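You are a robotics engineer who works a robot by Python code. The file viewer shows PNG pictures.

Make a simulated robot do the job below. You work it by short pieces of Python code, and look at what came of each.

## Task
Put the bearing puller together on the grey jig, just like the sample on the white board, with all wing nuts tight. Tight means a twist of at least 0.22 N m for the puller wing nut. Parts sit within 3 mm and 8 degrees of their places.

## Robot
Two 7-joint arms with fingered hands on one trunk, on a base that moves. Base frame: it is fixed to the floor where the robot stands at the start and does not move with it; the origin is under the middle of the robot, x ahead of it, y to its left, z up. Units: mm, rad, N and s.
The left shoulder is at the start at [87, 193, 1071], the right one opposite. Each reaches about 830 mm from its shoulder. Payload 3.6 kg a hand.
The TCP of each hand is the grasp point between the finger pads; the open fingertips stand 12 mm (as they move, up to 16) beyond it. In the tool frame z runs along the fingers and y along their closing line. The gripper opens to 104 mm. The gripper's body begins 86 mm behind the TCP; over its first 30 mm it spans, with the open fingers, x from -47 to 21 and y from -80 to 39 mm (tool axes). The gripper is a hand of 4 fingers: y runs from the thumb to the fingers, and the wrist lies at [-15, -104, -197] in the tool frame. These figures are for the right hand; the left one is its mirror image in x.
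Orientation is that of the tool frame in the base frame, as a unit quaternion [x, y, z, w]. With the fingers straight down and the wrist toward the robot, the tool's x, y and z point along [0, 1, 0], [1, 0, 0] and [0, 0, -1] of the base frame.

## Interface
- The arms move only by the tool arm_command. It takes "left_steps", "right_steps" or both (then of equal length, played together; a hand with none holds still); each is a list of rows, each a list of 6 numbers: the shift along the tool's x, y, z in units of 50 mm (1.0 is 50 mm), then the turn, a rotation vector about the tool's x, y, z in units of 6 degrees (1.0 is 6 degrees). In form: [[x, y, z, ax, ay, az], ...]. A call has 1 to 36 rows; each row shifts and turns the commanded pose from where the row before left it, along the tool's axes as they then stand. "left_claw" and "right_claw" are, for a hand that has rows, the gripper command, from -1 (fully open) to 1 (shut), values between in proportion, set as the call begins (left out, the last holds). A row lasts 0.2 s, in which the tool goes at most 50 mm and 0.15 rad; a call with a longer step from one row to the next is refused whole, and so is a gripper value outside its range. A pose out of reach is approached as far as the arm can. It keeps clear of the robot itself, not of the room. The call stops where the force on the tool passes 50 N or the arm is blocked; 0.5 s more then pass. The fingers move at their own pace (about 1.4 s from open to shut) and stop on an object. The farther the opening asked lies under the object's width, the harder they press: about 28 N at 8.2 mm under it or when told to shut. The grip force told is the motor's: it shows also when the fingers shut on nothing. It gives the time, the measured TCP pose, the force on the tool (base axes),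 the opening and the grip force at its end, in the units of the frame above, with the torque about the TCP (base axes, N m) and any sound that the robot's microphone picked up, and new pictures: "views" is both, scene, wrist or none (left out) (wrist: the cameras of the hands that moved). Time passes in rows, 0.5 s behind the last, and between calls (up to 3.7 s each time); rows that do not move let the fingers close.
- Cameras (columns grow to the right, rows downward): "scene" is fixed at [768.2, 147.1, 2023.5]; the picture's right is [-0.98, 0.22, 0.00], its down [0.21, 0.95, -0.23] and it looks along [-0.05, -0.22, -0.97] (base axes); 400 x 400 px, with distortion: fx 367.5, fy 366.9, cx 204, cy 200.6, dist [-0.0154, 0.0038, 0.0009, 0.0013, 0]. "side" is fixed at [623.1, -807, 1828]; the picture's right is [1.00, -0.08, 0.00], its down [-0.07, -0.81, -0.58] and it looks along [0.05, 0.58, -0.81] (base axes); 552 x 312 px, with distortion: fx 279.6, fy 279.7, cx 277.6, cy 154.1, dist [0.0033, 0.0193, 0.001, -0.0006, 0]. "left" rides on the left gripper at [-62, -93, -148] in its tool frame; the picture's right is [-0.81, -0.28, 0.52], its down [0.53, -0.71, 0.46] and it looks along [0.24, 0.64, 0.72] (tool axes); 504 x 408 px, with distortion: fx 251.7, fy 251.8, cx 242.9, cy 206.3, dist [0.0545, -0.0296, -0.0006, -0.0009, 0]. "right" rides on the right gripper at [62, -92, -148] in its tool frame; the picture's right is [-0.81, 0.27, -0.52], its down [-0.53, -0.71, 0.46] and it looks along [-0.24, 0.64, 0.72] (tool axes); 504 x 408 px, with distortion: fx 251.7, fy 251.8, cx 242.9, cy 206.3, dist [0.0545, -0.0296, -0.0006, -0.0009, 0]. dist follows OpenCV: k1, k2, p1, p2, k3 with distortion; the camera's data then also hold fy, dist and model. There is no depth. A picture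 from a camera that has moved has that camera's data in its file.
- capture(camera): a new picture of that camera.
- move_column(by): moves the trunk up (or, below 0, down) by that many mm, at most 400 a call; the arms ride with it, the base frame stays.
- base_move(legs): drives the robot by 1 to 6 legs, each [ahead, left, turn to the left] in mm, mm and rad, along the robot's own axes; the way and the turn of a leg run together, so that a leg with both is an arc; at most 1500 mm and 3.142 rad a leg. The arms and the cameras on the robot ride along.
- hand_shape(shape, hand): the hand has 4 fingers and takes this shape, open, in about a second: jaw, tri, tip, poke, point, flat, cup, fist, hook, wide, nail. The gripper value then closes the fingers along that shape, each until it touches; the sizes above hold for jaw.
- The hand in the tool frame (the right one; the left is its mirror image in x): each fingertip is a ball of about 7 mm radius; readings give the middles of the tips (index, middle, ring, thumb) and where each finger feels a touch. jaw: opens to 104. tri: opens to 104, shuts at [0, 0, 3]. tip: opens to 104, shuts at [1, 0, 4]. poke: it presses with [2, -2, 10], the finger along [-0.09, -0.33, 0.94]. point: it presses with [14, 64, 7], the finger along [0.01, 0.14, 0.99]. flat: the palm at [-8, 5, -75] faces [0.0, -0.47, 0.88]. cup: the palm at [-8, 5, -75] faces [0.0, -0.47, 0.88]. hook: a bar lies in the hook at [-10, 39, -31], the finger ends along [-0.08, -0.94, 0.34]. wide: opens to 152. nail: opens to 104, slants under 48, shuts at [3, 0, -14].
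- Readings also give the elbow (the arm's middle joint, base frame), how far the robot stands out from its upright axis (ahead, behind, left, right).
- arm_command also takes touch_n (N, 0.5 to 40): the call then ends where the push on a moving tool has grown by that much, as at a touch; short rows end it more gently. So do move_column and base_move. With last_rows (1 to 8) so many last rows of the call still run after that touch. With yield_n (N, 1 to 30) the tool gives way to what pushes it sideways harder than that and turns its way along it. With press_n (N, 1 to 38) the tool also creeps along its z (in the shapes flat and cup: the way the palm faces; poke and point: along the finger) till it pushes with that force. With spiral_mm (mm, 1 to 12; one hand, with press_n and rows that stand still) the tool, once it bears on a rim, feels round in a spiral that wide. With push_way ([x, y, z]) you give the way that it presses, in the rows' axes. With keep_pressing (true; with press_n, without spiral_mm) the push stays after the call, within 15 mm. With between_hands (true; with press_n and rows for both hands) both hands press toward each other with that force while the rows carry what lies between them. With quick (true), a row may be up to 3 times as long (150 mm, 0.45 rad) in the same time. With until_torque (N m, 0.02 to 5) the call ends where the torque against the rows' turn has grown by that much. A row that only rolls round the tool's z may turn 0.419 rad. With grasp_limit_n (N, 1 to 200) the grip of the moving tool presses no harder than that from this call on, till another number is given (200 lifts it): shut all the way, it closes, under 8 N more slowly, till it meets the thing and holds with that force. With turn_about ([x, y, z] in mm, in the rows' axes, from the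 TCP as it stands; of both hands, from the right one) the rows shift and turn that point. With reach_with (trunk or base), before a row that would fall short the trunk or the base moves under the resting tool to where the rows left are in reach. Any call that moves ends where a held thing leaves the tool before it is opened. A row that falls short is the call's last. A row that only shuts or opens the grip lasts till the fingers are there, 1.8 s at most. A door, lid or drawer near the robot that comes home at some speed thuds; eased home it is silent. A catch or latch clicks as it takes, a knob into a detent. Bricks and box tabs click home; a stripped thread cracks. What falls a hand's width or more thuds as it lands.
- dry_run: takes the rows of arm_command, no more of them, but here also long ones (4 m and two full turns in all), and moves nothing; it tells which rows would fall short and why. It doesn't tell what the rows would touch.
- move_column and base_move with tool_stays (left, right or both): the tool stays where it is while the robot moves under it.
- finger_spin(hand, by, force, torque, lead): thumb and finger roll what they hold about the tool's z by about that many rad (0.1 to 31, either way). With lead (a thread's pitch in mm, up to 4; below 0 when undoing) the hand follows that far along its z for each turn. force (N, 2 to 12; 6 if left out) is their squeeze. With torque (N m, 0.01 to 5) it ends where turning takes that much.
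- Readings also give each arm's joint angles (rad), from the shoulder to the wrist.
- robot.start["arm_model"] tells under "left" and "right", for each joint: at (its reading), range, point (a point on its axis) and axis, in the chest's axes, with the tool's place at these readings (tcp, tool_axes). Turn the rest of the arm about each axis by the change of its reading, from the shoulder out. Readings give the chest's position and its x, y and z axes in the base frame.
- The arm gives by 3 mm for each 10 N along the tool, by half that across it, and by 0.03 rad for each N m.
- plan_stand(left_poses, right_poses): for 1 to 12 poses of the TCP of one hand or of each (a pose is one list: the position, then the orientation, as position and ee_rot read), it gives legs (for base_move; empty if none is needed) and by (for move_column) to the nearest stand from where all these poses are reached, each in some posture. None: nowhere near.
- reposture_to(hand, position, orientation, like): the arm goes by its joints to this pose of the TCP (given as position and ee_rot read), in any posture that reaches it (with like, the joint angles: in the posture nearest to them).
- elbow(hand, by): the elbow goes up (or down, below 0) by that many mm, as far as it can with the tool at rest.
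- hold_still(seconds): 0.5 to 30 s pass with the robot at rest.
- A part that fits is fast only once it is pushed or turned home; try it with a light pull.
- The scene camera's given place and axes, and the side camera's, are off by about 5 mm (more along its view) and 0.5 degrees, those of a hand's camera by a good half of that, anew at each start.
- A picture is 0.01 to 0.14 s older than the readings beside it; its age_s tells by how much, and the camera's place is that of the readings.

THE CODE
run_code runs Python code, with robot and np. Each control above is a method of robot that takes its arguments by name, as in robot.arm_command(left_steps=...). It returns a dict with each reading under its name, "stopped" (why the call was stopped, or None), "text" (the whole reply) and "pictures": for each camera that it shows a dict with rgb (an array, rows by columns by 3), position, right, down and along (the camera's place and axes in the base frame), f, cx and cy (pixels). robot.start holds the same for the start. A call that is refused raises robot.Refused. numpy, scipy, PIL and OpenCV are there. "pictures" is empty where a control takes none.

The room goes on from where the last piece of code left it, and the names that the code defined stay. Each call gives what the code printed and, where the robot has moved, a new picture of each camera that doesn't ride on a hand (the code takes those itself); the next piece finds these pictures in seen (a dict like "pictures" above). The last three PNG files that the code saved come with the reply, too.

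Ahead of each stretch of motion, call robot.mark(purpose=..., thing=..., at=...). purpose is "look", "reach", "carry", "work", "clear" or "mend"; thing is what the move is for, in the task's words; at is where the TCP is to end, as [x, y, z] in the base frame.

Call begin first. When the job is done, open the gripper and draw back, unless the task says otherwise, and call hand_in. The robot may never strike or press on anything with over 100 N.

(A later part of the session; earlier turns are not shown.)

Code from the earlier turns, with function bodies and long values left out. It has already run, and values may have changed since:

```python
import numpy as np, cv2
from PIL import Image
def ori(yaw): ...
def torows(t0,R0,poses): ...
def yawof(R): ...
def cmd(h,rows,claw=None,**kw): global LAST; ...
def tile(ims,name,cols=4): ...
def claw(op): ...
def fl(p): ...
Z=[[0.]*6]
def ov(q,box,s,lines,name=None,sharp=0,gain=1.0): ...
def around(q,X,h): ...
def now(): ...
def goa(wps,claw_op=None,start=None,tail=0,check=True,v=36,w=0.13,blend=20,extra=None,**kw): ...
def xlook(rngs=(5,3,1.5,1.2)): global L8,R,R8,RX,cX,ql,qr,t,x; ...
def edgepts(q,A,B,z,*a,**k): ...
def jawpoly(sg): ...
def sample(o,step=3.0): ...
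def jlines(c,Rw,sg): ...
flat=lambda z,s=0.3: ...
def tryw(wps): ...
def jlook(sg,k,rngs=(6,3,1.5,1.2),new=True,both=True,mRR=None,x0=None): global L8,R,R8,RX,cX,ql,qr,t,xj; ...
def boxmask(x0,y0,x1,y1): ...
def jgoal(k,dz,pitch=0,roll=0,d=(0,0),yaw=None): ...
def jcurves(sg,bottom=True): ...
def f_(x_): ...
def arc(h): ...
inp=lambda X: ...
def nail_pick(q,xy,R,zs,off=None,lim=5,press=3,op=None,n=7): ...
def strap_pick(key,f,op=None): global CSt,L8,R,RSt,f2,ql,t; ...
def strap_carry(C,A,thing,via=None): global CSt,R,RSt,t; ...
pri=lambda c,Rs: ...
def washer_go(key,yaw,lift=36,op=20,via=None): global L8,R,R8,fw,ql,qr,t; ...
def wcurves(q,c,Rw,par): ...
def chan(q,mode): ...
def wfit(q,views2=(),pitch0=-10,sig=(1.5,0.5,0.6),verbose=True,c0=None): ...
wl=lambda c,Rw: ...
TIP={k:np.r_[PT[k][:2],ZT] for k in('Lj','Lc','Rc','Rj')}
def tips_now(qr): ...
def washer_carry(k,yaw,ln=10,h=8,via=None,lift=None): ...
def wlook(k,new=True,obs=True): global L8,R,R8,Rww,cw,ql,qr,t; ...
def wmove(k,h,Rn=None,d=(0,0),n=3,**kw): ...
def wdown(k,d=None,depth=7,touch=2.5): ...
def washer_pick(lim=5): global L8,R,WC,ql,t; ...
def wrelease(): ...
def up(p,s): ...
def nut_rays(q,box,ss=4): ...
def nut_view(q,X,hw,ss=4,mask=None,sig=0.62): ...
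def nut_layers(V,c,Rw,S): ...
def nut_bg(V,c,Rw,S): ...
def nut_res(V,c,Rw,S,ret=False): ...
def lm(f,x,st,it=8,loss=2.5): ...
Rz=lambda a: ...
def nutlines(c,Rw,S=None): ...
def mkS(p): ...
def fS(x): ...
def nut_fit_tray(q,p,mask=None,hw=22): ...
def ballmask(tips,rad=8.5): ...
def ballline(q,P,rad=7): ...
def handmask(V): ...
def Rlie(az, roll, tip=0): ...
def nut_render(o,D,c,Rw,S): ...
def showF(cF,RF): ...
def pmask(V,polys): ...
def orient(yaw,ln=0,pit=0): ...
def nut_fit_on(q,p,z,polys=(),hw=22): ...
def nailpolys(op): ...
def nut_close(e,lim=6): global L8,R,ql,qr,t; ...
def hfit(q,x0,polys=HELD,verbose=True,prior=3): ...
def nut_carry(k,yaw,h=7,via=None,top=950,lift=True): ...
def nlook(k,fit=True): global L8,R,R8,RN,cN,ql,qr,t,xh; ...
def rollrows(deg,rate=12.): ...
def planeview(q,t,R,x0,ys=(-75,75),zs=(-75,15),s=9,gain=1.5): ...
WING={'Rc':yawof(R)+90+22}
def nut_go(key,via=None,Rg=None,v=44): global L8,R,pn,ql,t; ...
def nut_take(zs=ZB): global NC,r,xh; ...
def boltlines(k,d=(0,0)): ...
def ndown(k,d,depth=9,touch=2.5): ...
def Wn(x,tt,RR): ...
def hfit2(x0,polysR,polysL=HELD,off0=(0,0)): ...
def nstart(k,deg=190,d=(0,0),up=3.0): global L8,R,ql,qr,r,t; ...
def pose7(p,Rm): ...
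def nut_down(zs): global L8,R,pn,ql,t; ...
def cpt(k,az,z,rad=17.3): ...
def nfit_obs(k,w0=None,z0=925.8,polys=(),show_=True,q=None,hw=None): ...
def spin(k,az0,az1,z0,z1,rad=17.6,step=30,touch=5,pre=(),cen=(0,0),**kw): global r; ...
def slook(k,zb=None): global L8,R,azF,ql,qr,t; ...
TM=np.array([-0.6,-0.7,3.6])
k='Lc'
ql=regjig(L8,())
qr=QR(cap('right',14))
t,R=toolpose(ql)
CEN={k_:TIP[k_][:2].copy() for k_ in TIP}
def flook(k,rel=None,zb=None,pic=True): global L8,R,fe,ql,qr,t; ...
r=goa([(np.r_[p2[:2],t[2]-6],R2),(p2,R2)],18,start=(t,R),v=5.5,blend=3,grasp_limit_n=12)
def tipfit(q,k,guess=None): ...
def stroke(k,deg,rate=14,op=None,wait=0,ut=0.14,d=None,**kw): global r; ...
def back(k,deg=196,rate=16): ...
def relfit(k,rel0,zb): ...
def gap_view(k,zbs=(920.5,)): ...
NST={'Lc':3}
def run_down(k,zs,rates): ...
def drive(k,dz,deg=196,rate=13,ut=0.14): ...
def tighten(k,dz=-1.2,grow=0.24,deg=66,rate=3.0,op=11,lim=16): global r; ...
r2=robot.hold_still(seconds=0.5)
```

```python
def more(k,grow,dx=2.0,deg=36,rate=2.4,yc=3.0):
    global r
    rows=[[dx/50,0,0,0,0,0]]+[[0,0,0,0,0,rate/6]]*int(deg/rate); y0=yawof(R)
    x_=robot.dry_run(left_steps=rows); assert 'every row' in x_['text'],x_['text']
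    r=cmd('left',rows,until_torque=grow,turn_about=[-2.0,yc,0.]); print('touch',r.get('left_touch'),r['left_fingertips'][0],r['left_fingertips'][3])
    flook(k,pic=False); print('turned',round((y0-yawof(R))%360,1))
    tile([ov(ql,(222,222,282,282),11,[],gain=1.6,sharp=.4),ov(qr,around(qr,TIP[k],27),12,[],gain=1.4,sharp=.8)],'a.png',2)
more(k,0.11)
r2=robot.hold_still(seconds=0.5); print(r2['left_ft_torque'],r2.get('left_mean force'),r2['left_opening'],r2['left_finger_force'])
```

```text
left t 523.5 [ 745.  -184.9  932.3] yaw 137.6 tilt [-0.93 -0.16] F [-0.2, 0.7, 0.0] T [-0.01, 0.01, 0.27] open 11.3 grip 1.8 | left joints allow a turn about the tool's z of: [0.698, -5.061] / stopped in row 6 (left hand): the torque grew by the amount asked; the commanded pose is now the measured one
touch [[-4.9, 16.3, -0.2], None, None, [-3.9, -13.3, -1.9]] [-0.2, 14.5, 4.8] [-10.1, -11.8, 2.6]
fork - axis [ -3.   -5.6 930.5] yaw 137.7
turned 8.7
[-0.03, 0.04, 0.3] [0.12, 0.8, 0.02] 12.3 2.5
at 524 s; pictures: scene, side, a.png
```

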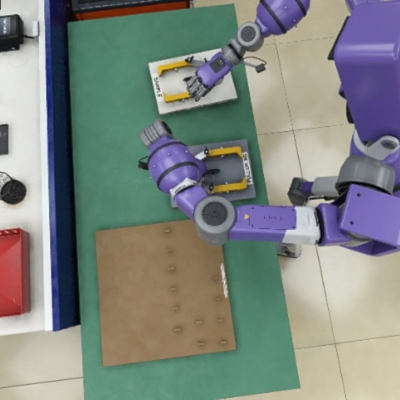

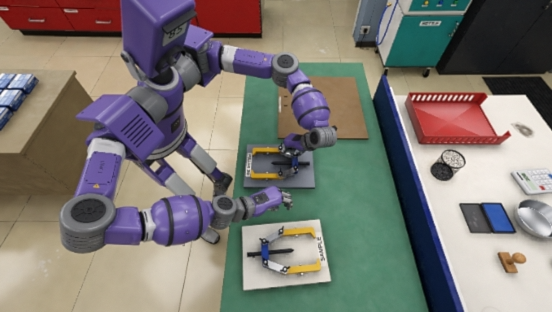

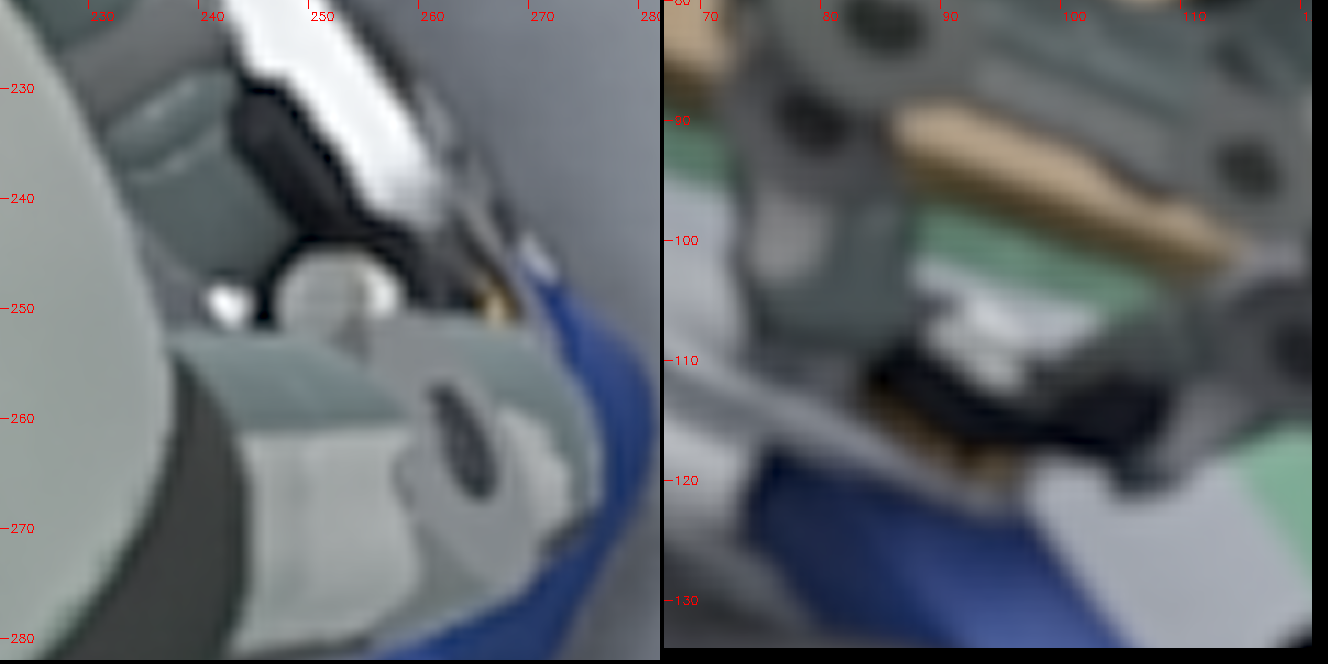

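```python
TQ={'Lc':0.30}
def hop(k0,k1,rel=35,zmid=936.3,lo=-150):
    global r,t,R
    t,R=now(); y0=yawof(R); y0-=360*(y0>60); y1=(WING[k1]-90-rel-lo)%180+lo
    robot.mark(purpose='clear',thing='wing nut',at=fl(t+[0,0,24]))
    c0=t+R@TM; c1=np.r_[CEN[k0],c0[2]+1]; P=[]
    for s,a_ in((.2,5),(.5,13),(.8,21),(1,29),(1,37)):
        Ri=ori(y0+a_); P.append((c0+(c1-c0)*s-Ri@TM,Ri))
    r=cmd('left',torows(t,R,P),claw=claw(21),grasp_limit_n=12); print(r.get('left_touch'))
    t,R=now(); y0+=37; R1=ori(y1); p1=np.r_[CEN[k1],zmid]-R1@TM; print('yaw',round(y0),'->',round(y1))
    robot.mark(purpose='reach',thing='wing nut',at=fl(p1))
    r=goa([(np.r_[t[:2],959],ori(y0+np.sign(y1-y0)*3)),(np.r_[(t[:2]+p1[:2])/2,961],ori((y0+y1)/2)),(np.r_[p1[:2],960],R1),(p1,R1)],32,v=16,w=0.143,blend=7); print(r.get('left_touch'),r['left_joint angles'])
    return y1
y1=hop('Lc','Rc'); k='Rc'; flook(k,35,925.8); b,uv,s=tipfit(ql,k); print(uv,s,'fork - tip',(t+R@TM-b).round(1))
Image.fromarray(ov(qr,(0,40,150,190),7,[],gain=1.3,sharp=.6)).save('b.png')
```

```text
left t 525.5 [ 747.6 -179.8  934.4] yaw 174.2 tilt [0.17 0.15] F [-0.3, -0.5, 0.0] T [0.02, -0.01, -0.01] open 22.2 grip 0.0 | left joints allow a turn about the tool's z of: [1.222, -4.538]
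None
yaw -185 -> -43
left t 530.0 [ 742.5 -245.7  937.4] yaw -43.1 tilt [0.01 0.26] F [0.5, 0.4, 0.1] T [0.01, 0.03, 0.02] open 31.7 grip 0.1 | left joints allow a turn about the tool's z of: [0.698, -2.094]
None [2.058, 0.74, -1.901, 2.044, 0.822, -1.077, 1.367]
fork - axis [  0.3   0.8 936.6] yaw -43.0
[252.  257.5] 85.44640775208914 fork - tip [-0.1 -0.1  4.3]
at 530 s; pictures: scene, side, a.png, b.png
```

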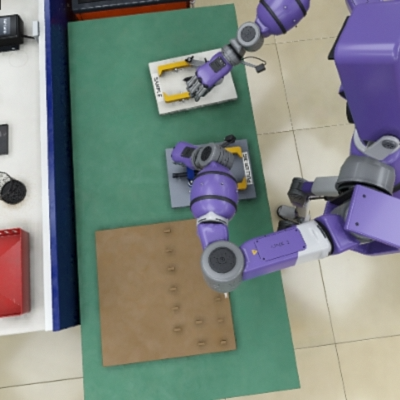

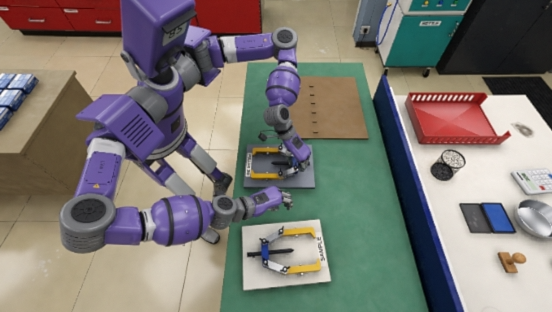

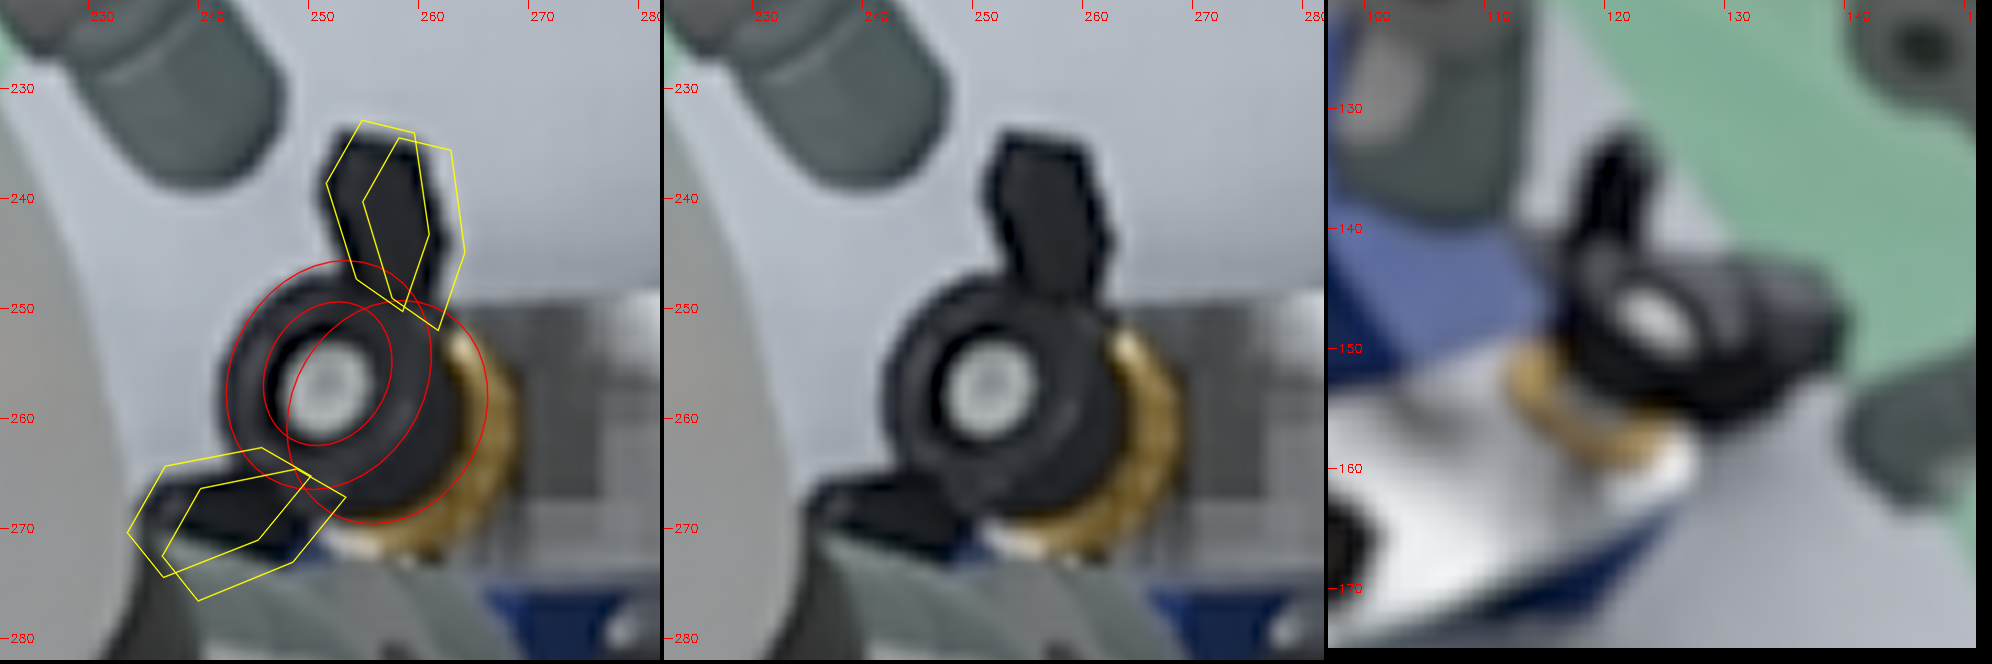

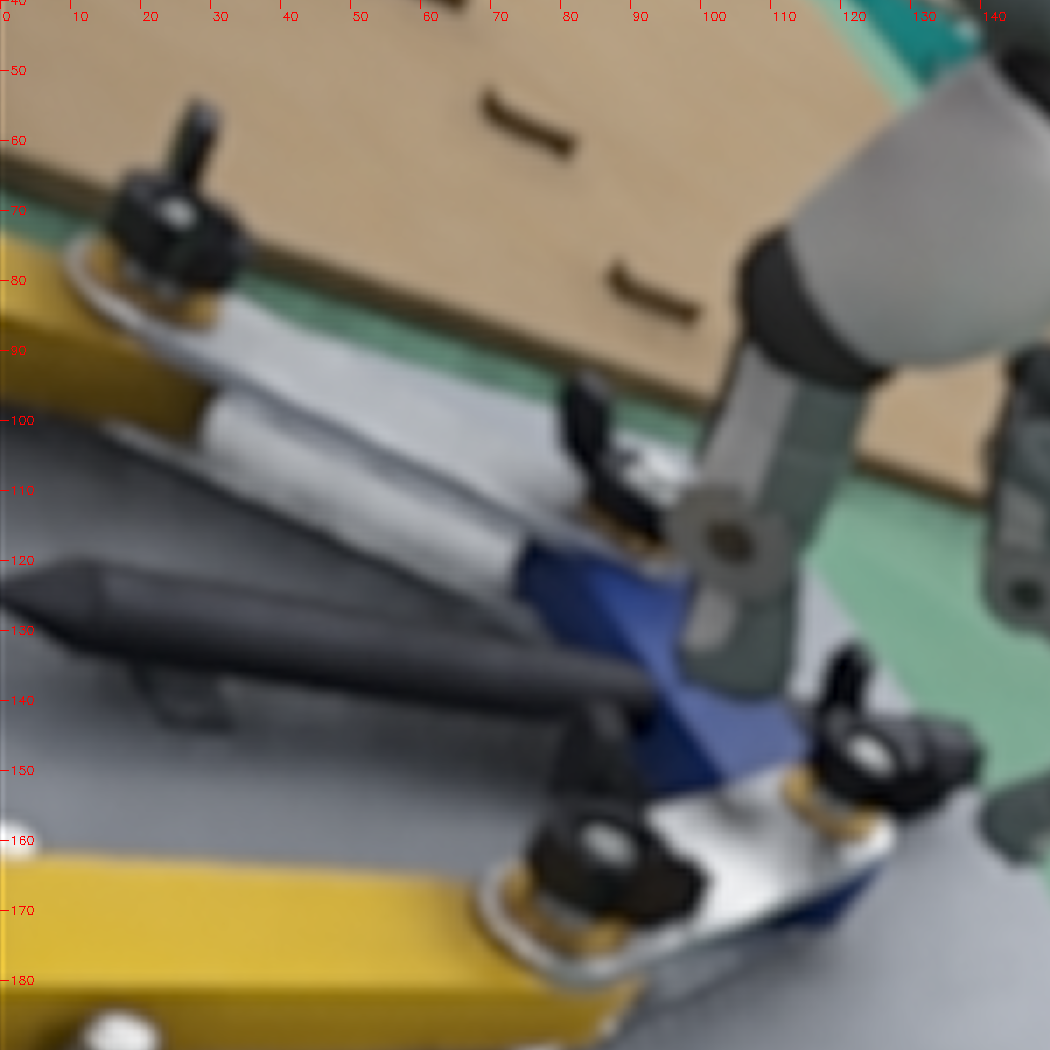

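```python
WING['Lc']=135
def run_down(k,n,first=None,dz=-0.68,rate=14):
    IM=[]
    for i in range(n):
        deg=first if (i==0 and first) else 196
        drive(k,0 if (i==0 and first) else dz,deg=deg,rate=rate,ut=0.13); NST[k]=NST.get(k,0)+1
        if r['stopped'] is not None: break
        stroke(k,-196,17,op=41,ut=None); flook(k,pic=False); IM+=gap_view(k)
        if r['stopped'] is not None or r.get('left_touch'): break
    if r['stopped'] is not None: flook(k,pic=False); IM+=gap_view(k)
    tile(IM[-4:],'a.png',2); print('strokes',NST[k])
robot.mark(purpose='work',thing='wing nut',at=fl(t-[0,0,5]))
run_down(k,4,first=167)
```

```text
correct [-0. -0.  0.]
left t 534.3 [ 739.5 -246.9  938.9] yaw 150.2 tilt [-0.4  -0.23] F [-1.0, 1.5, 0.9] T [0.01, -0.04, 0.06] open 12.8 grip 1.1 | left joints allow a turn about the tool's z of: [0.698, -2.094]
15 touch [[-4.7, 12.1, 3.8], None, None, [5.7, -11.8, 2.7]] [-0.6, 13.4, 5.1] [-1.3, -15.1, 3.7] [1.941, 0.204, -1.763, 0.871, 2.084, -1.878, -2.421]
left t 537.6 [ 741.7 -246.7  940.2] yaw -14.0 tilt [-0.04 -0.32] F [-0.7, -0.3, 0.9] T [0.01, 0.0, 0.02] open 38.9 grip 0.1 | left joints allow a turn about the tool's z of: [1.222, -1.571]
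14 touch None [-0.1, 27.5, 3.9] [-0.3, -27.4, 3.2] [1.991, 0.597, -1.812, 2.011, 0.824, -1.491, 1.836]
fork - axis [  0.   -0.6 937.7] yaw -13.9
correct [ 0.   0.  -0.7]
left t 542.1 [ 740.3 -246.2  938.6] yaw 149.7 tilt [-0.4  -0.23] F [-0.2, -0.2, -0.8] T [-0.03, 0.0, 0.01] open 17.4 grip 1.3 | left joints allow a turn about the tool's z of: [0.698, -2.094]
17 touch [[-4.7, 10.7, 3.9], None, None, [4.8, -13.3, 3.2]] [0.1, 14.3, 3.6] [-1.0, -17.6, 2.8] [1.93, 0.208, -1.742, 0.873, 2.063, -1.887, -2.423]
left t 545.4 [ 743.4 -245.2  938.6] yaw -13.6 tilt [-0.02 -0.16] F [-0.4, -1.0, 0.4] T [0.02, -0.02, 0.01] open 40.1 grip 0.0 | left joints allow a turn about the tool's z of: [4.189, -1.571]
14 touch None [-0.1, 26.9, 4.0] [0.2, -27.3, 3.0] [1.97, 0.602, -1.787, 2.007, 0.813, -1.508, 1.824]
fork - axis [  0.7   0.4 937. ] yaw -13.6
correct [-0.   0.  -0.7]
left t 550.1 [ 740.6 -247.6  937.5] yaw 150.2 tilt [-0.44 -0.39] F [-0.2, 0.4, 1.0] T [0.0, 0.02, 0.01] open 17.8 grip 3.2 | left joints allow a turn about the tool's z of: [0.698, -2.094]
17 touch [[-1.6, 8.9, 3.8], None, None, [2.5, -9.2, 2.8]] [-0.4, 13.3, 3.5] [-1.9, -13.5, 2.2] [1.923, 0.206, -1.726, 0.866, 2.054, -1.89, -2.417]
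left t 553.3 [ 741.  -244.2  939.2] yaw -13.6 tilt [-0.13 -0.39] F [1.5, 0.2, 0.0] T [-0.01, 0.02, 0.01] open 39.3 grip 0.2 | left joints allow a turn about the tool's z of: [4.189, -1.571]
14 touch None [0.4, 28.4, 4.6] [0.5, -27.7, 2.8] [1.963, 0.604, -1.787, 2.014, 0.81, -1.508, 1.829]
fork - axis [ -0.3   1.1 936.2] yaw -13.5
correct [ 0.  -0.  -0.7]
left t 557.8 [ 739.7 -246.4  936.2] yaw 150.2 tilt [0. 0.] F [-0.2, 1.8, 1.7] T [-0.02, 0.02, 0.02] open 12.9 grip 0.6 | left joints allow a turn about the tool's z of: [0.698, -2.094]
17 touch [[-2.8, 9.5, 5.1], None, None, [3.5, -10.5, 3.1]] [0.4, 13.3, 4.1] [-1.7, -15.6, 3.2] [1.922, 0.202, -1.724, 0.867, 2.046, -1.89, -2.412]
left t 561.1 [ 741.  -246.8  937.1] yaw -13.7 tilt [-0.02 -0.16] F [0.3, -1.1, -0.7] T [0.0, 0.03, 0.02] open 38.5 grip 0.0 | left joints allow a turn about the tool's z of: [1.222, -1.571]
14 touch None [0.2, 26.6, 4.0] [0.3, -28.7, 3.3] [1.976, 0.597, -1.801, 2.009, 0.812, -1.499, 1.836]
fork - axis [ -0.4  -1.2 935.1] yaw -13.8
strokes 4
at 561 s; pictures: scene, side, a.png
```

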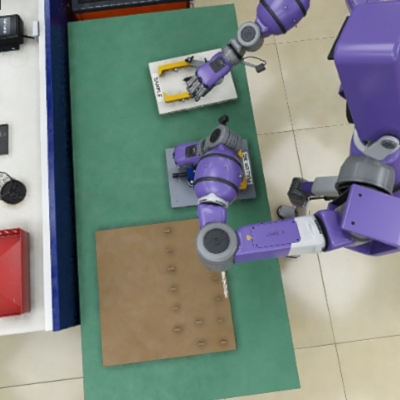

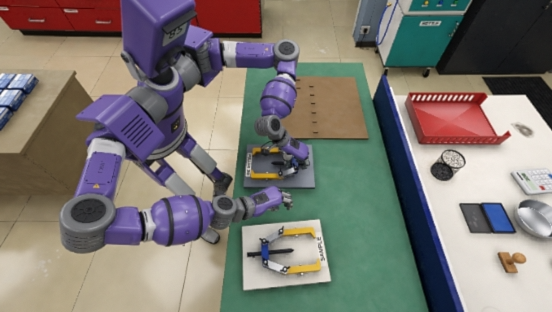

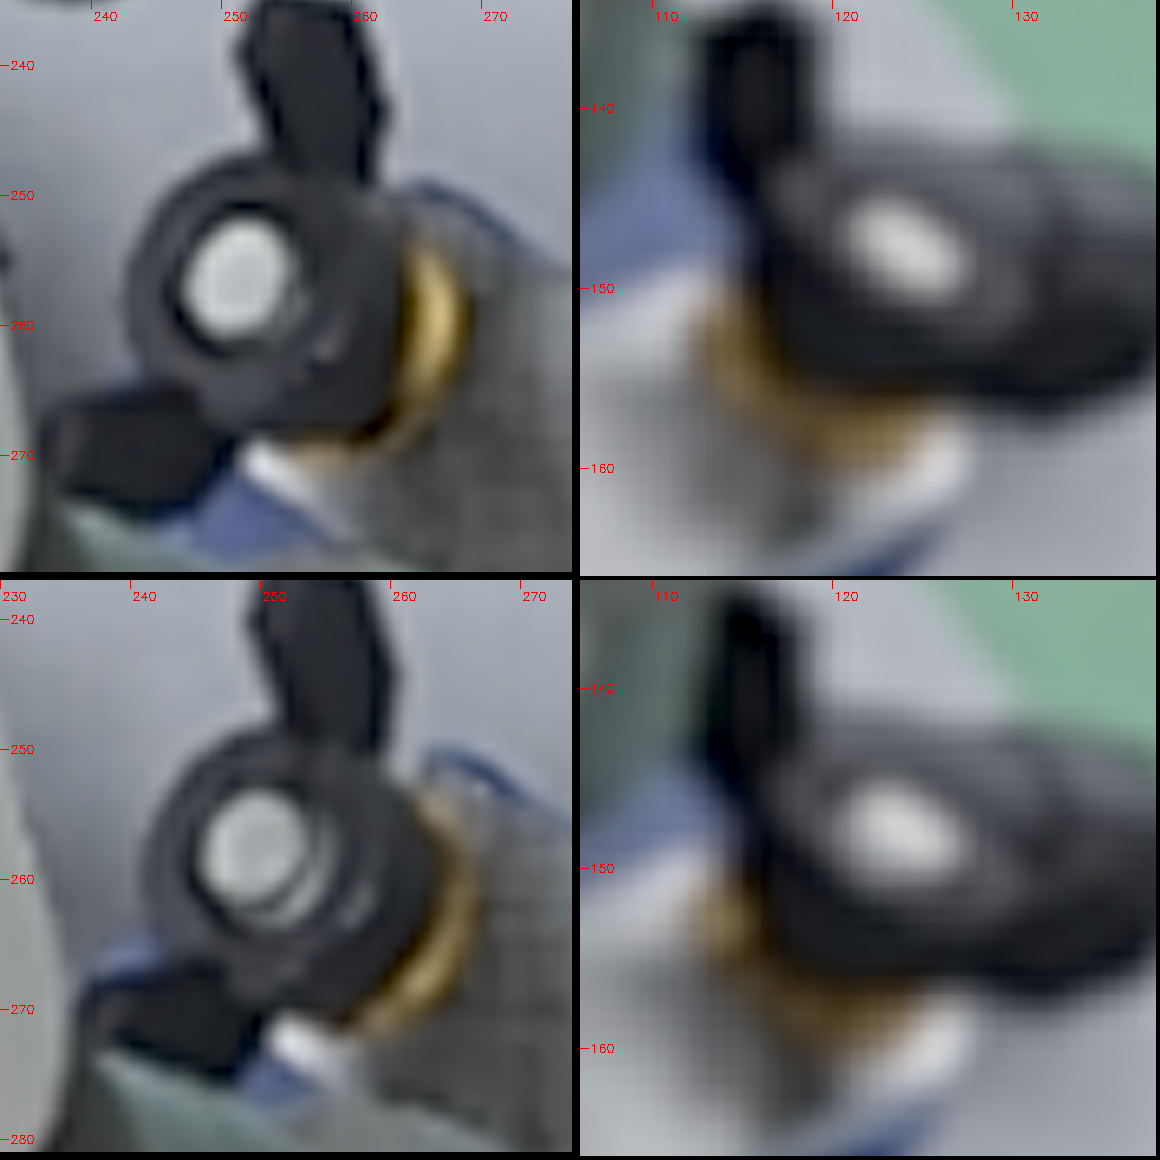

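```python
run_down(k,3,dz=-0.9,rate=14)
if r['stopped'] is None and not r.get('left_touch'): run_down(k,2,dz=-0.5,rate=11)
```

```text
correct [ 0.4  1.  -0.9]
left t 564.9 [ 740.3 -245.8  936.2] yaw 150.3 tilt [-0.16  0.04] F [-1.4, -0.4, 0.8] T [0.04, 0.03, -0.01] open 15.6 grip 0.8 | left joints allow a turn about the tool's z of: [0.698, -2.094]
17 touch [[-4.9, 11.2, 4.1], None, None, None] [0.3, 14.2, 4.2] [-1.1, -14.8, 2.6] [1.909, 0.208, -1.702, 0.864, 2.028, -1.901, -2.41]
left t 568.2 [ 743.3 -243.3  936. ] yaw -13.8 tilt [-0.18 -0.14] F [-0.6, 0.4, -0.1] T [0.01, -0.03, 0.0] open 40.4 grip 0.1 | left joints allow a turn about the tool's z of: [1.222, -1.571]
14 touch None [-0.1, 26.4, 3.8] [-0.1, -28.6, 3.2] [1.991, 0.604, -1.812, 2.011, 0.824, -1.487, 1.833]
fork - axis [  1.2   0.6 933.9] yaw -13.8
correct [-1.  -0.4 -0.9]
left t 572.1 [ 739.6 -245.7  935.5] yaw 150.1 tilt [-0.16  0.04] F [-0.7, -1.3, 0.9] T [0.02, -0.02, 0.04] open 16.9 grip 2.9 | left joints allow a turn about the tool's z of: [0.698, -2.094]
17 touch [[-5.0, 10.0, 4.5], None, None, [3.8, -11.9, 2.9]] [0.3, 14.4, 4.0] [-1.2, -14.4, 3.2] [1.925, 0.206, -1.742, 0.873, 2.058, -1.883, -2.416]
left t 575.3 [ 740.5 -246.   934.6] yaw -13.4 tilt [-0.06 -0.48] F [-1.1, -0.2, -0.1] T [-0.02, -0.02, 0.02] open 42.2 grip 0.0 | left joints allow a turn about the tool's z of: [4.189, -1.571]
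14 touch None [0.0, 27.0, 4.1] [0.0, -27.8, 1.0] [1.941, 0.604, -1.766, 2.009, 0.796, -1.52, 1.824]
fork - axis [ -0.5  -0.3 933.1] yaw -13.4
correct [ 0.7  0.4 -0.9]
left t 579.1 [ 739.3 -246.3  934.8] yaw 150.4 tilt [-0.2  -0.12] F [-0.5, -0.8, 0.6] T [0.03, 0.03, 0.03] open 17.0 grip 0.1 | left joints allow a turn about the tool's z of: [0.698, -2.094]
17 touch [[-5.2, 11.4, 4.6], None, None, [4.0, -13.2, 3.3]] [0.2, 14.2, 3.9] [-1.1, -16.3, 2.6] [1.911, 0.206, -1.714, 0.867, 2.037, -1.89, -2.41]
left t 582.4 [ 742.4 -244.2  934.4] yaw -13.6 tilt [-0.02 -0.16] F [-0.2, -0.8, -0.4] T [-0.04, -0.05, -0.02] open 41.3 grip 0.0 | left joints allow a turn about the tool's z of: [4.189, -1.571]
14 touch None [-0.3, 27.6, 3.2] [-0.2, -28.1, 3.2] [1.953, 0.607, -1.777, 2.012, 0.799, -1.515, 1.822]
fork - axis [  0.6   1.3 933.2] yaw -13.5
strokes 7
correct [-0.  -0.  -0.5]
left t 587.2 [ 740.3 -246.2  932.6] yaw -153.3 tilt [-0.12 -0.2 ] F [-0.5, -0.6, 0.5] T [0.0, -0.02, 0.12] open 19.7 grip 0.1 | left joints allow a turn about the tool's z of: [1.745, -1.047] / stopped in row 16 (left hand): the torque grew by the amount asked; the commanded pose is now the measured one
21 touch [[-4.8, 14.3, 3.0], None, None, [5.5, -15.9, 3.5]] [-0.4, 16.0, 5.1] [2.3, -17.5, 2.3] [1.881, 0.553, -1.649, 1.253, 2.182, -1.344, -1.545]
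fork - axis [  0.5   0.9 931.4] yaw -153.1
strokes 8
at 587 s; pictures: scene, side, a.png
```

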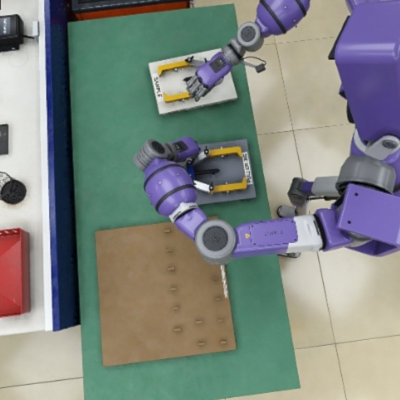

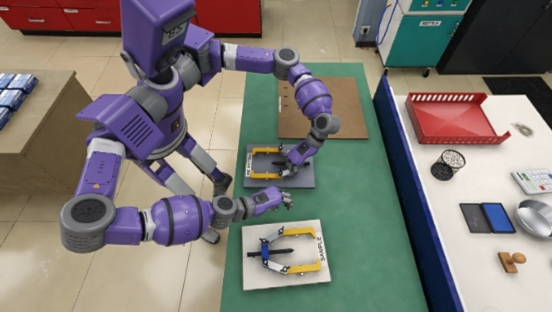

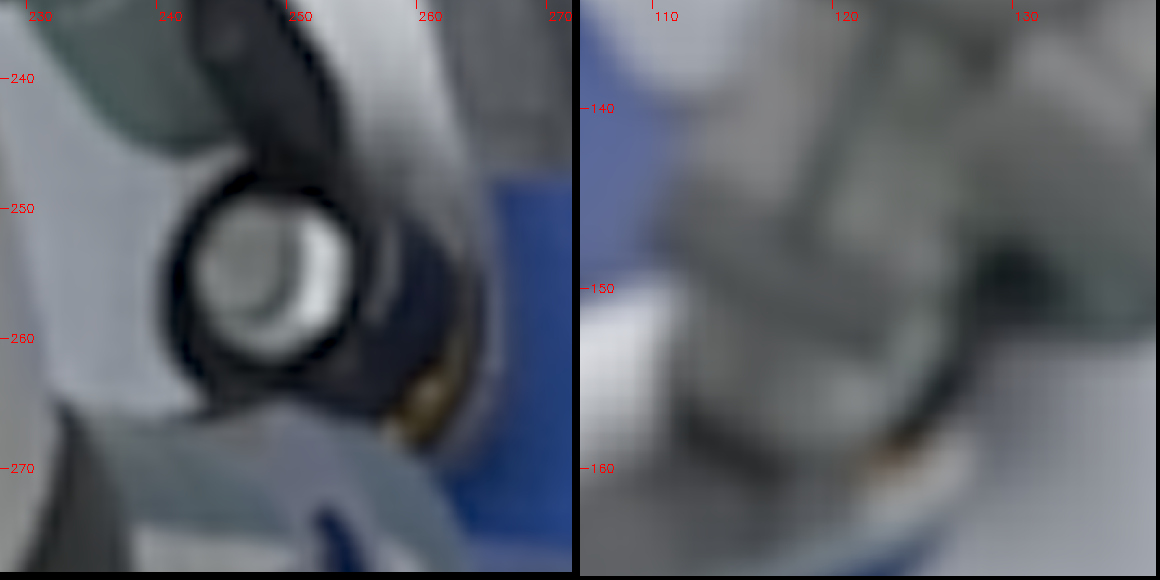

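```python
def tighten(k,dz=-0.8,grow=0.27,deg=78,rate=3.0,op=11,lim=16):
    global r
    n=int(deg/rate); rows=[[float(v) for v in R.T@np.array([0,0,dz])/50]+[0,0,0]]+Z+[[(0.3 if 4<=i<19 else 0)/50,0,0,0,0,rate/6] for i in range(n)]
    x_=robot.dry_run(left_steps=rows); assert 'every row' in x_['text'],x_['text']
    y0=yawof(R); r=cmd('left',rows,claw=claw(op),grasp_limit_n=lim,until_torque=grow,turn_about=[float(TM[0]),float(TM[1]),0.])
    print('touch',r.get('left_touch'),r['left_fingertips'][0],r['left_fingertips'][3])
    flook(k,pic=False); print('turned',round((y0-yawof(R))%360,1))
    tile([ov(ql,(222,222,282,282),11,[],gain=1.6,sharp=.4),ov(qr,around(qr,TIP[k],27),12,[],gain=1.4,sharp=.8)],'a.png',2)
    r2=robot.hold_still(seconds=0.5); print('at rest',r2['left_ft_torque'],r2.get('left_mean force'),r2['left_opening'],r2['left_finger_force'])
tighten(k)
```

```text
left t 593.8 [ 740.2 -249.1  934.9] yaw 153.8 tilt [-0.31 -0.59] F [-0.4, 2.1, -0.5] T [0.02, 0.06, 0.16] open 10.4 grip 0.7 | left joints allow a turn about the tool's z of: [0.873, -4.887] / stopped in row 21 (left hand): the torque grew by the amount asked; the commanded pose is now the measured one
touch [[-3.5, 14.9, 2.2], None, None, [-3.1, -13.2, -1.1]] [-0.1, 13.3, 3.5] [-7.9, -11.4, 3.4]
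fork - axis [  0.4  -4.  933.3] yaw 153.8
turned 53.1
at rest [-0.02, 0.04, 0.15] [-0.07, 3.45, 0.07] 10.4 1.3
at 594 s; pictures: scene, side, a.png
```

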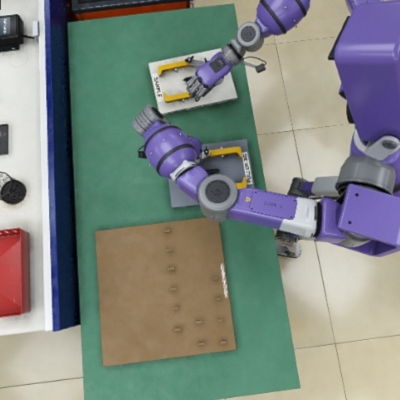

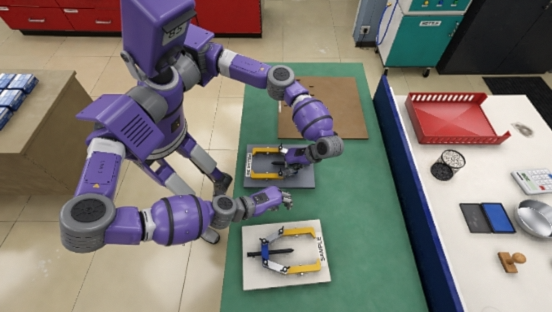

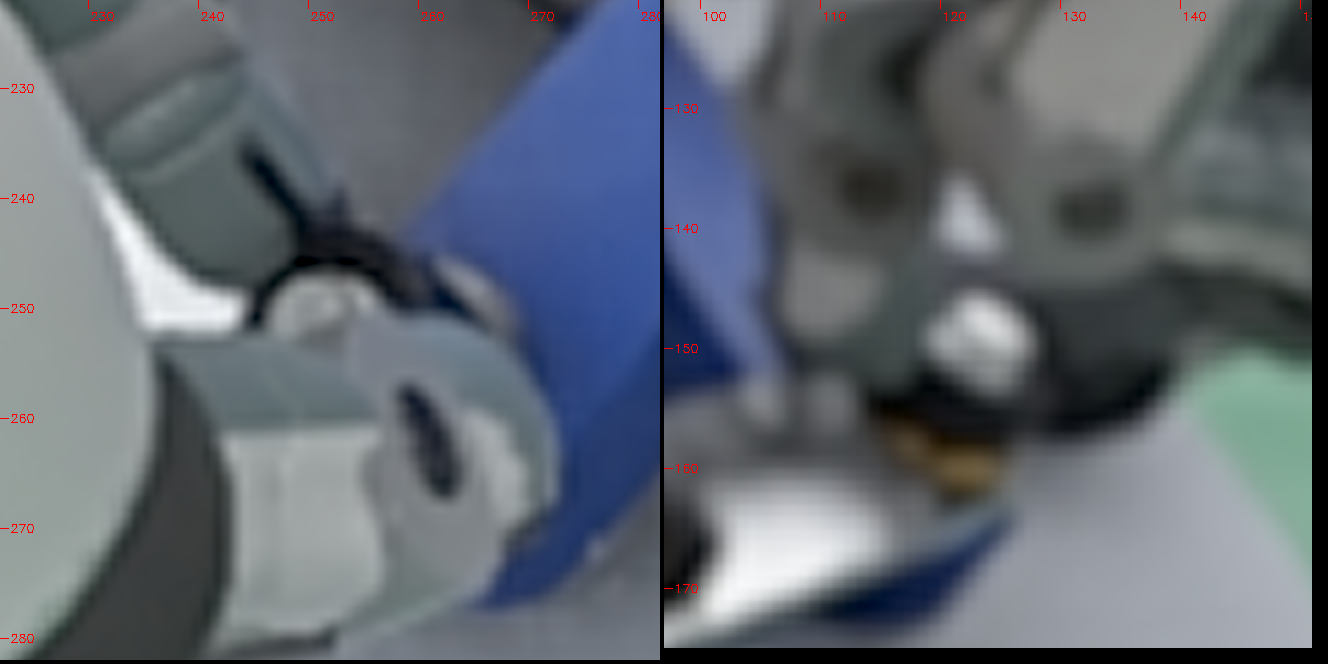

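```python
def ease(k,dz=0,op=21,deg=37):
    global r
    t,R=now(); y0=yawof(R); c0=t+R@TM; P=[]
    for s,a_ in((.2,5),(.5,13),(.8,21),(1,29),(1,37)):
        Ri=ori(y0+a_*deg/37); P.append((np.r_[c0[:2]+(CEN[k]-c0[:2])*s,c0[2]+dz*max(0,(a_-13)/24)]-Ri@TM,Ri))
    r=cmd('left',torows(t,R,P),claw=claw(op),grasp_limit_n=12); print(r.get('left_touch'),r['left_fingertips'])
robot.mark(purpose='work',thing='wing nut',at=fl(t))
ease(k,dz=-2.8); flook(k,55,920.5); b,uv,s=tipfit(ql,k); print(uv,s,'fork - tip',(t+R@TM-b).round(1))
```

```text
left t 595.9 [ 738.9 -247.9  933. ] yaw -169.3 tilt [-0.25  0.06] F [0.0, -0.6, 0.4] T [0.01, -0.02, -0.01] open 21.7 grip 0.0 | left joints allow a turn about the tool's z of: [1.396, -4.189]
None [[-1.6, 17.0, 4.1], [9.2, -3.8, -47.3], [24.8, -6.7, -55.8], [1.1, -19.8, 3.2]]
fork - axis [ -0.5  -0.5 931.6] yaw -169.3
[253.  256.5] 55.941043990328424 fork - tip [-2.  -3.2 -0.7]
at 596 s; pictures: scene, side, a.png
```

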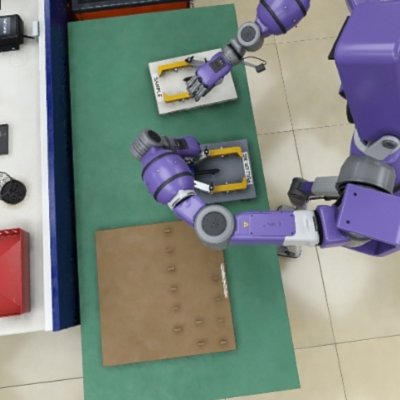

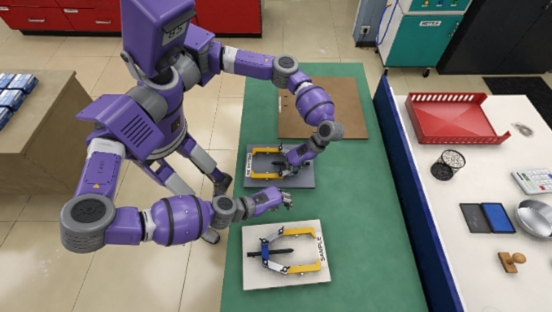

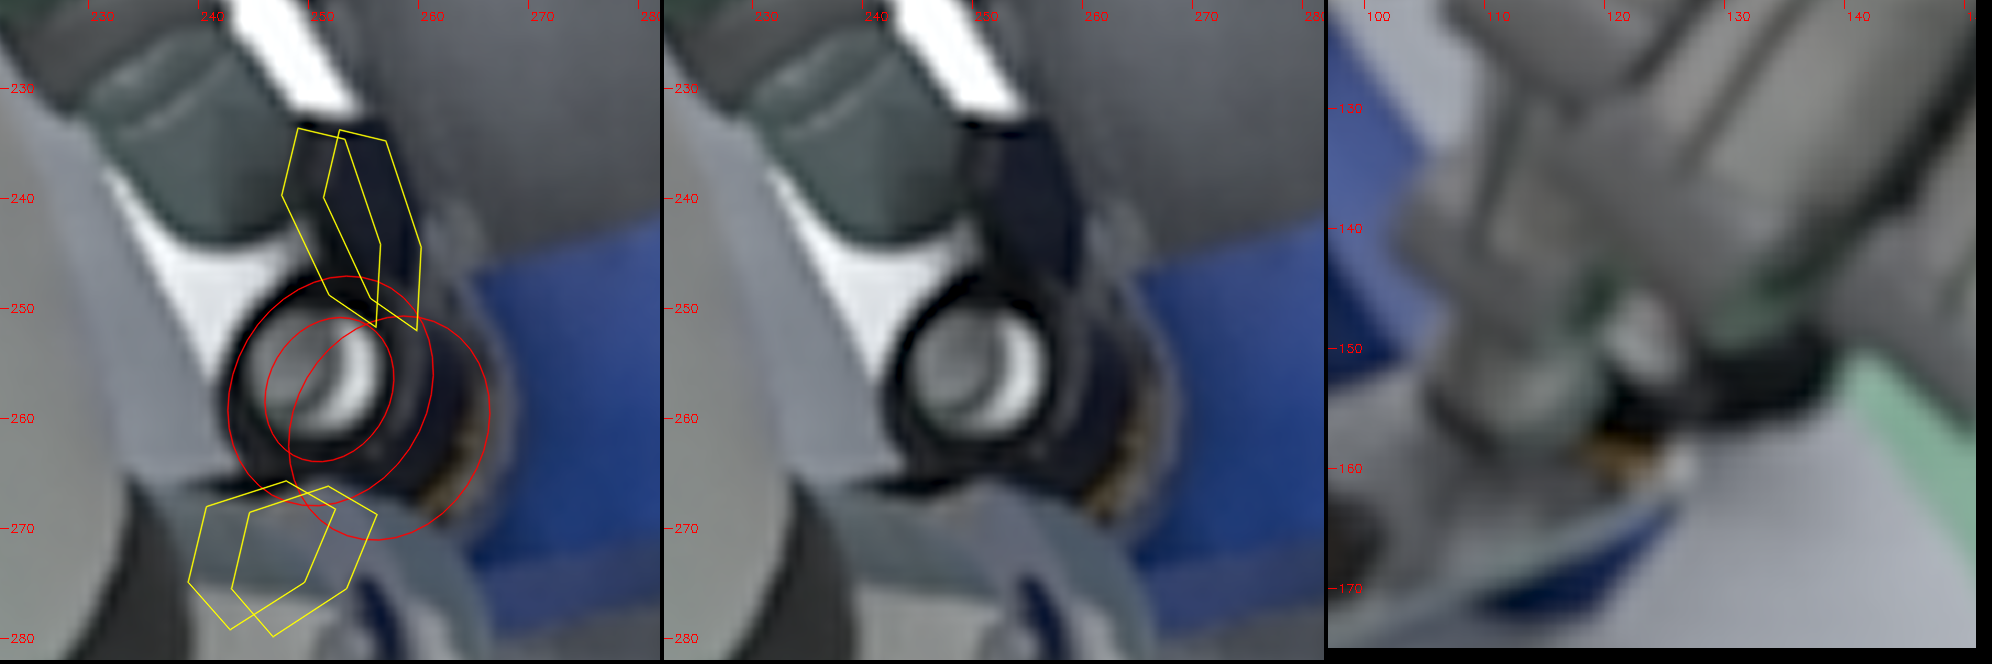

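```python
print(WING,NST,TQ,TM)
print(t,yawof(R))
```

```text
{'Rc': 82, 'Rj': np.float64(72.98819196220762), 'Lj': 58, 'Lc': 135} {'Lc': 7, 'Rc': 8} {'Lc': 0.3} [-0.6 -0.7  3.6]
[ 739.97951496 -246.96593883  935.23648065] -169.2631251386756
at 596 s; pictures: none, as the robot has not moved
```

```python
k='Rc'; flook(k,51,920.6)
print(r['left_fingertips'], r['left_opening'])
```

```text
fork - axis [ -0.5  -0.5 931.6] yaw -169.3
[[-1.6, 17.0, 4.1], [9.2, -3.8, -47.3], [24.8, -6.7, -55.8], [1.1, -19.8, 3.2]] 21.7
at 596 s; pictures: a.png
```

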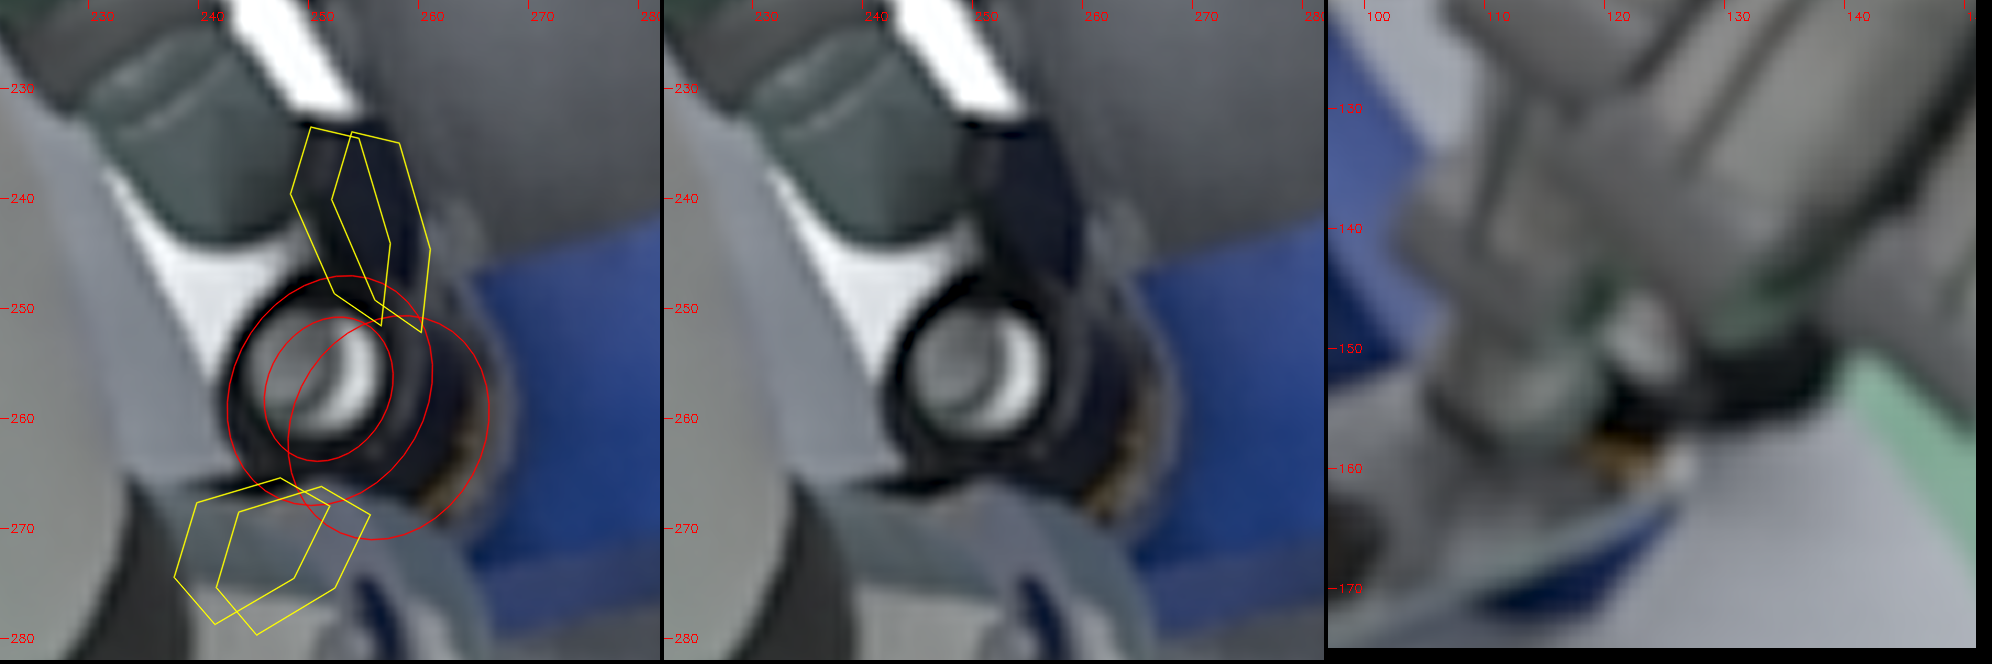

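```python
def tighten(k,dz=-0.8,grow=0.27,deg=78,rate=3.0,op=11,lim=16,sx=0.2):
    global r,r2
    n=int(deg/rate); rows=[[float(v) for v in R.T@np.array([0,0,dz])/50]+[0,0,0]]+Z+[[(sx if 4<=i<19 else 0)/50,0,0,0,0,rate/6] for i in range(n)]
    x_=robot.dry_run(left_steps=rows); assert 'every row' in x_['text'],x_['text']
    y0=yawof(R); r=cmd('left',rows,claw=claw(op),grasp_limit_n=lim,until_torque=grow,turn_about=[float(TM[0]),float(TM[1]),0.])
    print('touch',r.get('left_touch'),r['left_fingertips'][0],r['left_fingertips'][3])
    flook(k,pic=False); print('turned',round((y0-yawof(R))%360,1))
    tile([ov(ql,(222,222,282,282),11,[],gain=1.6,sharp=.4),ov(qr,around(qr,TIP[k],27),12,[],gain=1.4,sharp=.8)],'a.png',2)
    r2=robot.hold_still(seconds=0.5); print('at rest',r2['left_ft_torque'],r2.get('left_mean force'),r2['left_opening'],r2['left_finger_force'])
robot.mark(purpose='work',thing='wing nut',at=fl(t+[0,0,-1]))
tighten('Rc',dz=-1.1,grow=0.27,deg=75)
```

```text
left t 600.1 [ 738.4 -249.7  931.9] yaw 155.9 tilt [-0.64 -0.28] F [0.3, -1.5, 1.4] T [0.02, 0.03, 0.23] open 9.1 grip 5.7 | left joints allow a turn about the tool's z of: [0.873, -4.887] / stopped in row 16 (left hand): the torque grew by the amount asked; the commanded pose is now the measured one
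touch [[-4.3, 12.3, 0.9], None, None, [-4.2, -12.1, -2.8]] [-1.0, 10.6, 3.9] [-8.6, -10.2, 2.7]
fork - axis [ -1.3  -2.8 928.9] yaw 155.9
turned 34.9
at rest [0.04, 0.02, 0.17] [0.66, -0.49, 1.62] 8.6 1.6
at 601 s; pictures: scene, side, a.png
```

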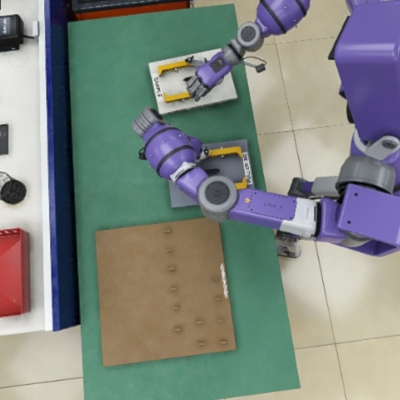

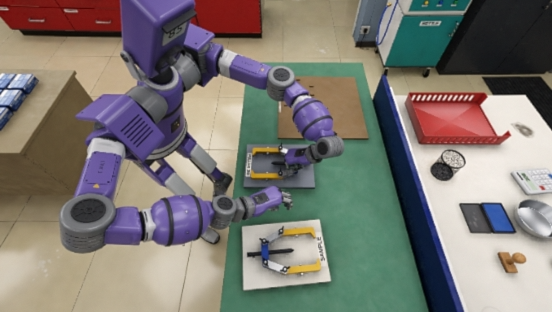

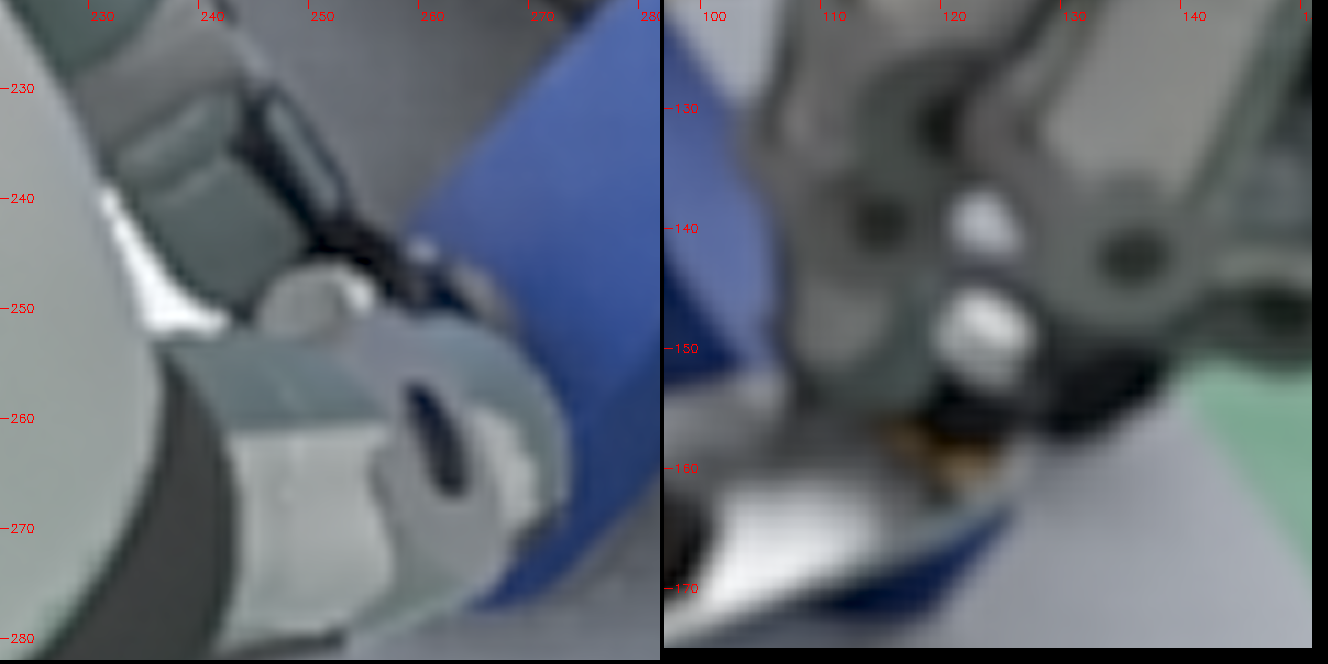

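```python
more('Rc',0.12,dx=0.8,deg=36,rate=2.4,yc=1.0)
r2=robot.hold_still(seconds=0.5); print('at rest',r2['left_ft_torque'],r2.get('left_mean force'),r2['left_opening'],r2['left_finger_force'])
```

```text
left t 604.0 [ 738.  -249.8  931.2] yaw 137.9 tilt [-0.49 -0.59] F [0.4, 0.2, 0.0] T [0.03, 0.04, 0.33] open 10.6 grip 0.5 | left joints allow a turn about the tool's z of: [0.524, -5.236] / stopped in row 10 (left hand): the torque grew by the amount asked; the commanded pose is now the measured one
touch [[-2.1, 15.5, -3.8], None, None, [-7.6, -15.0, -4.7]] [-0.8, 12.7, 3.9] [-9.2, -11.4, 3.1]
fork - axis [ -1.7  -3.6 929. ] yaw 138.0
turned 17.8
at rest [-0.03, 0.0, 0.31] [0.27, 0.2, 0.3] 10.6 1.1
at 604 s; pictures: scene, side, a.png
```

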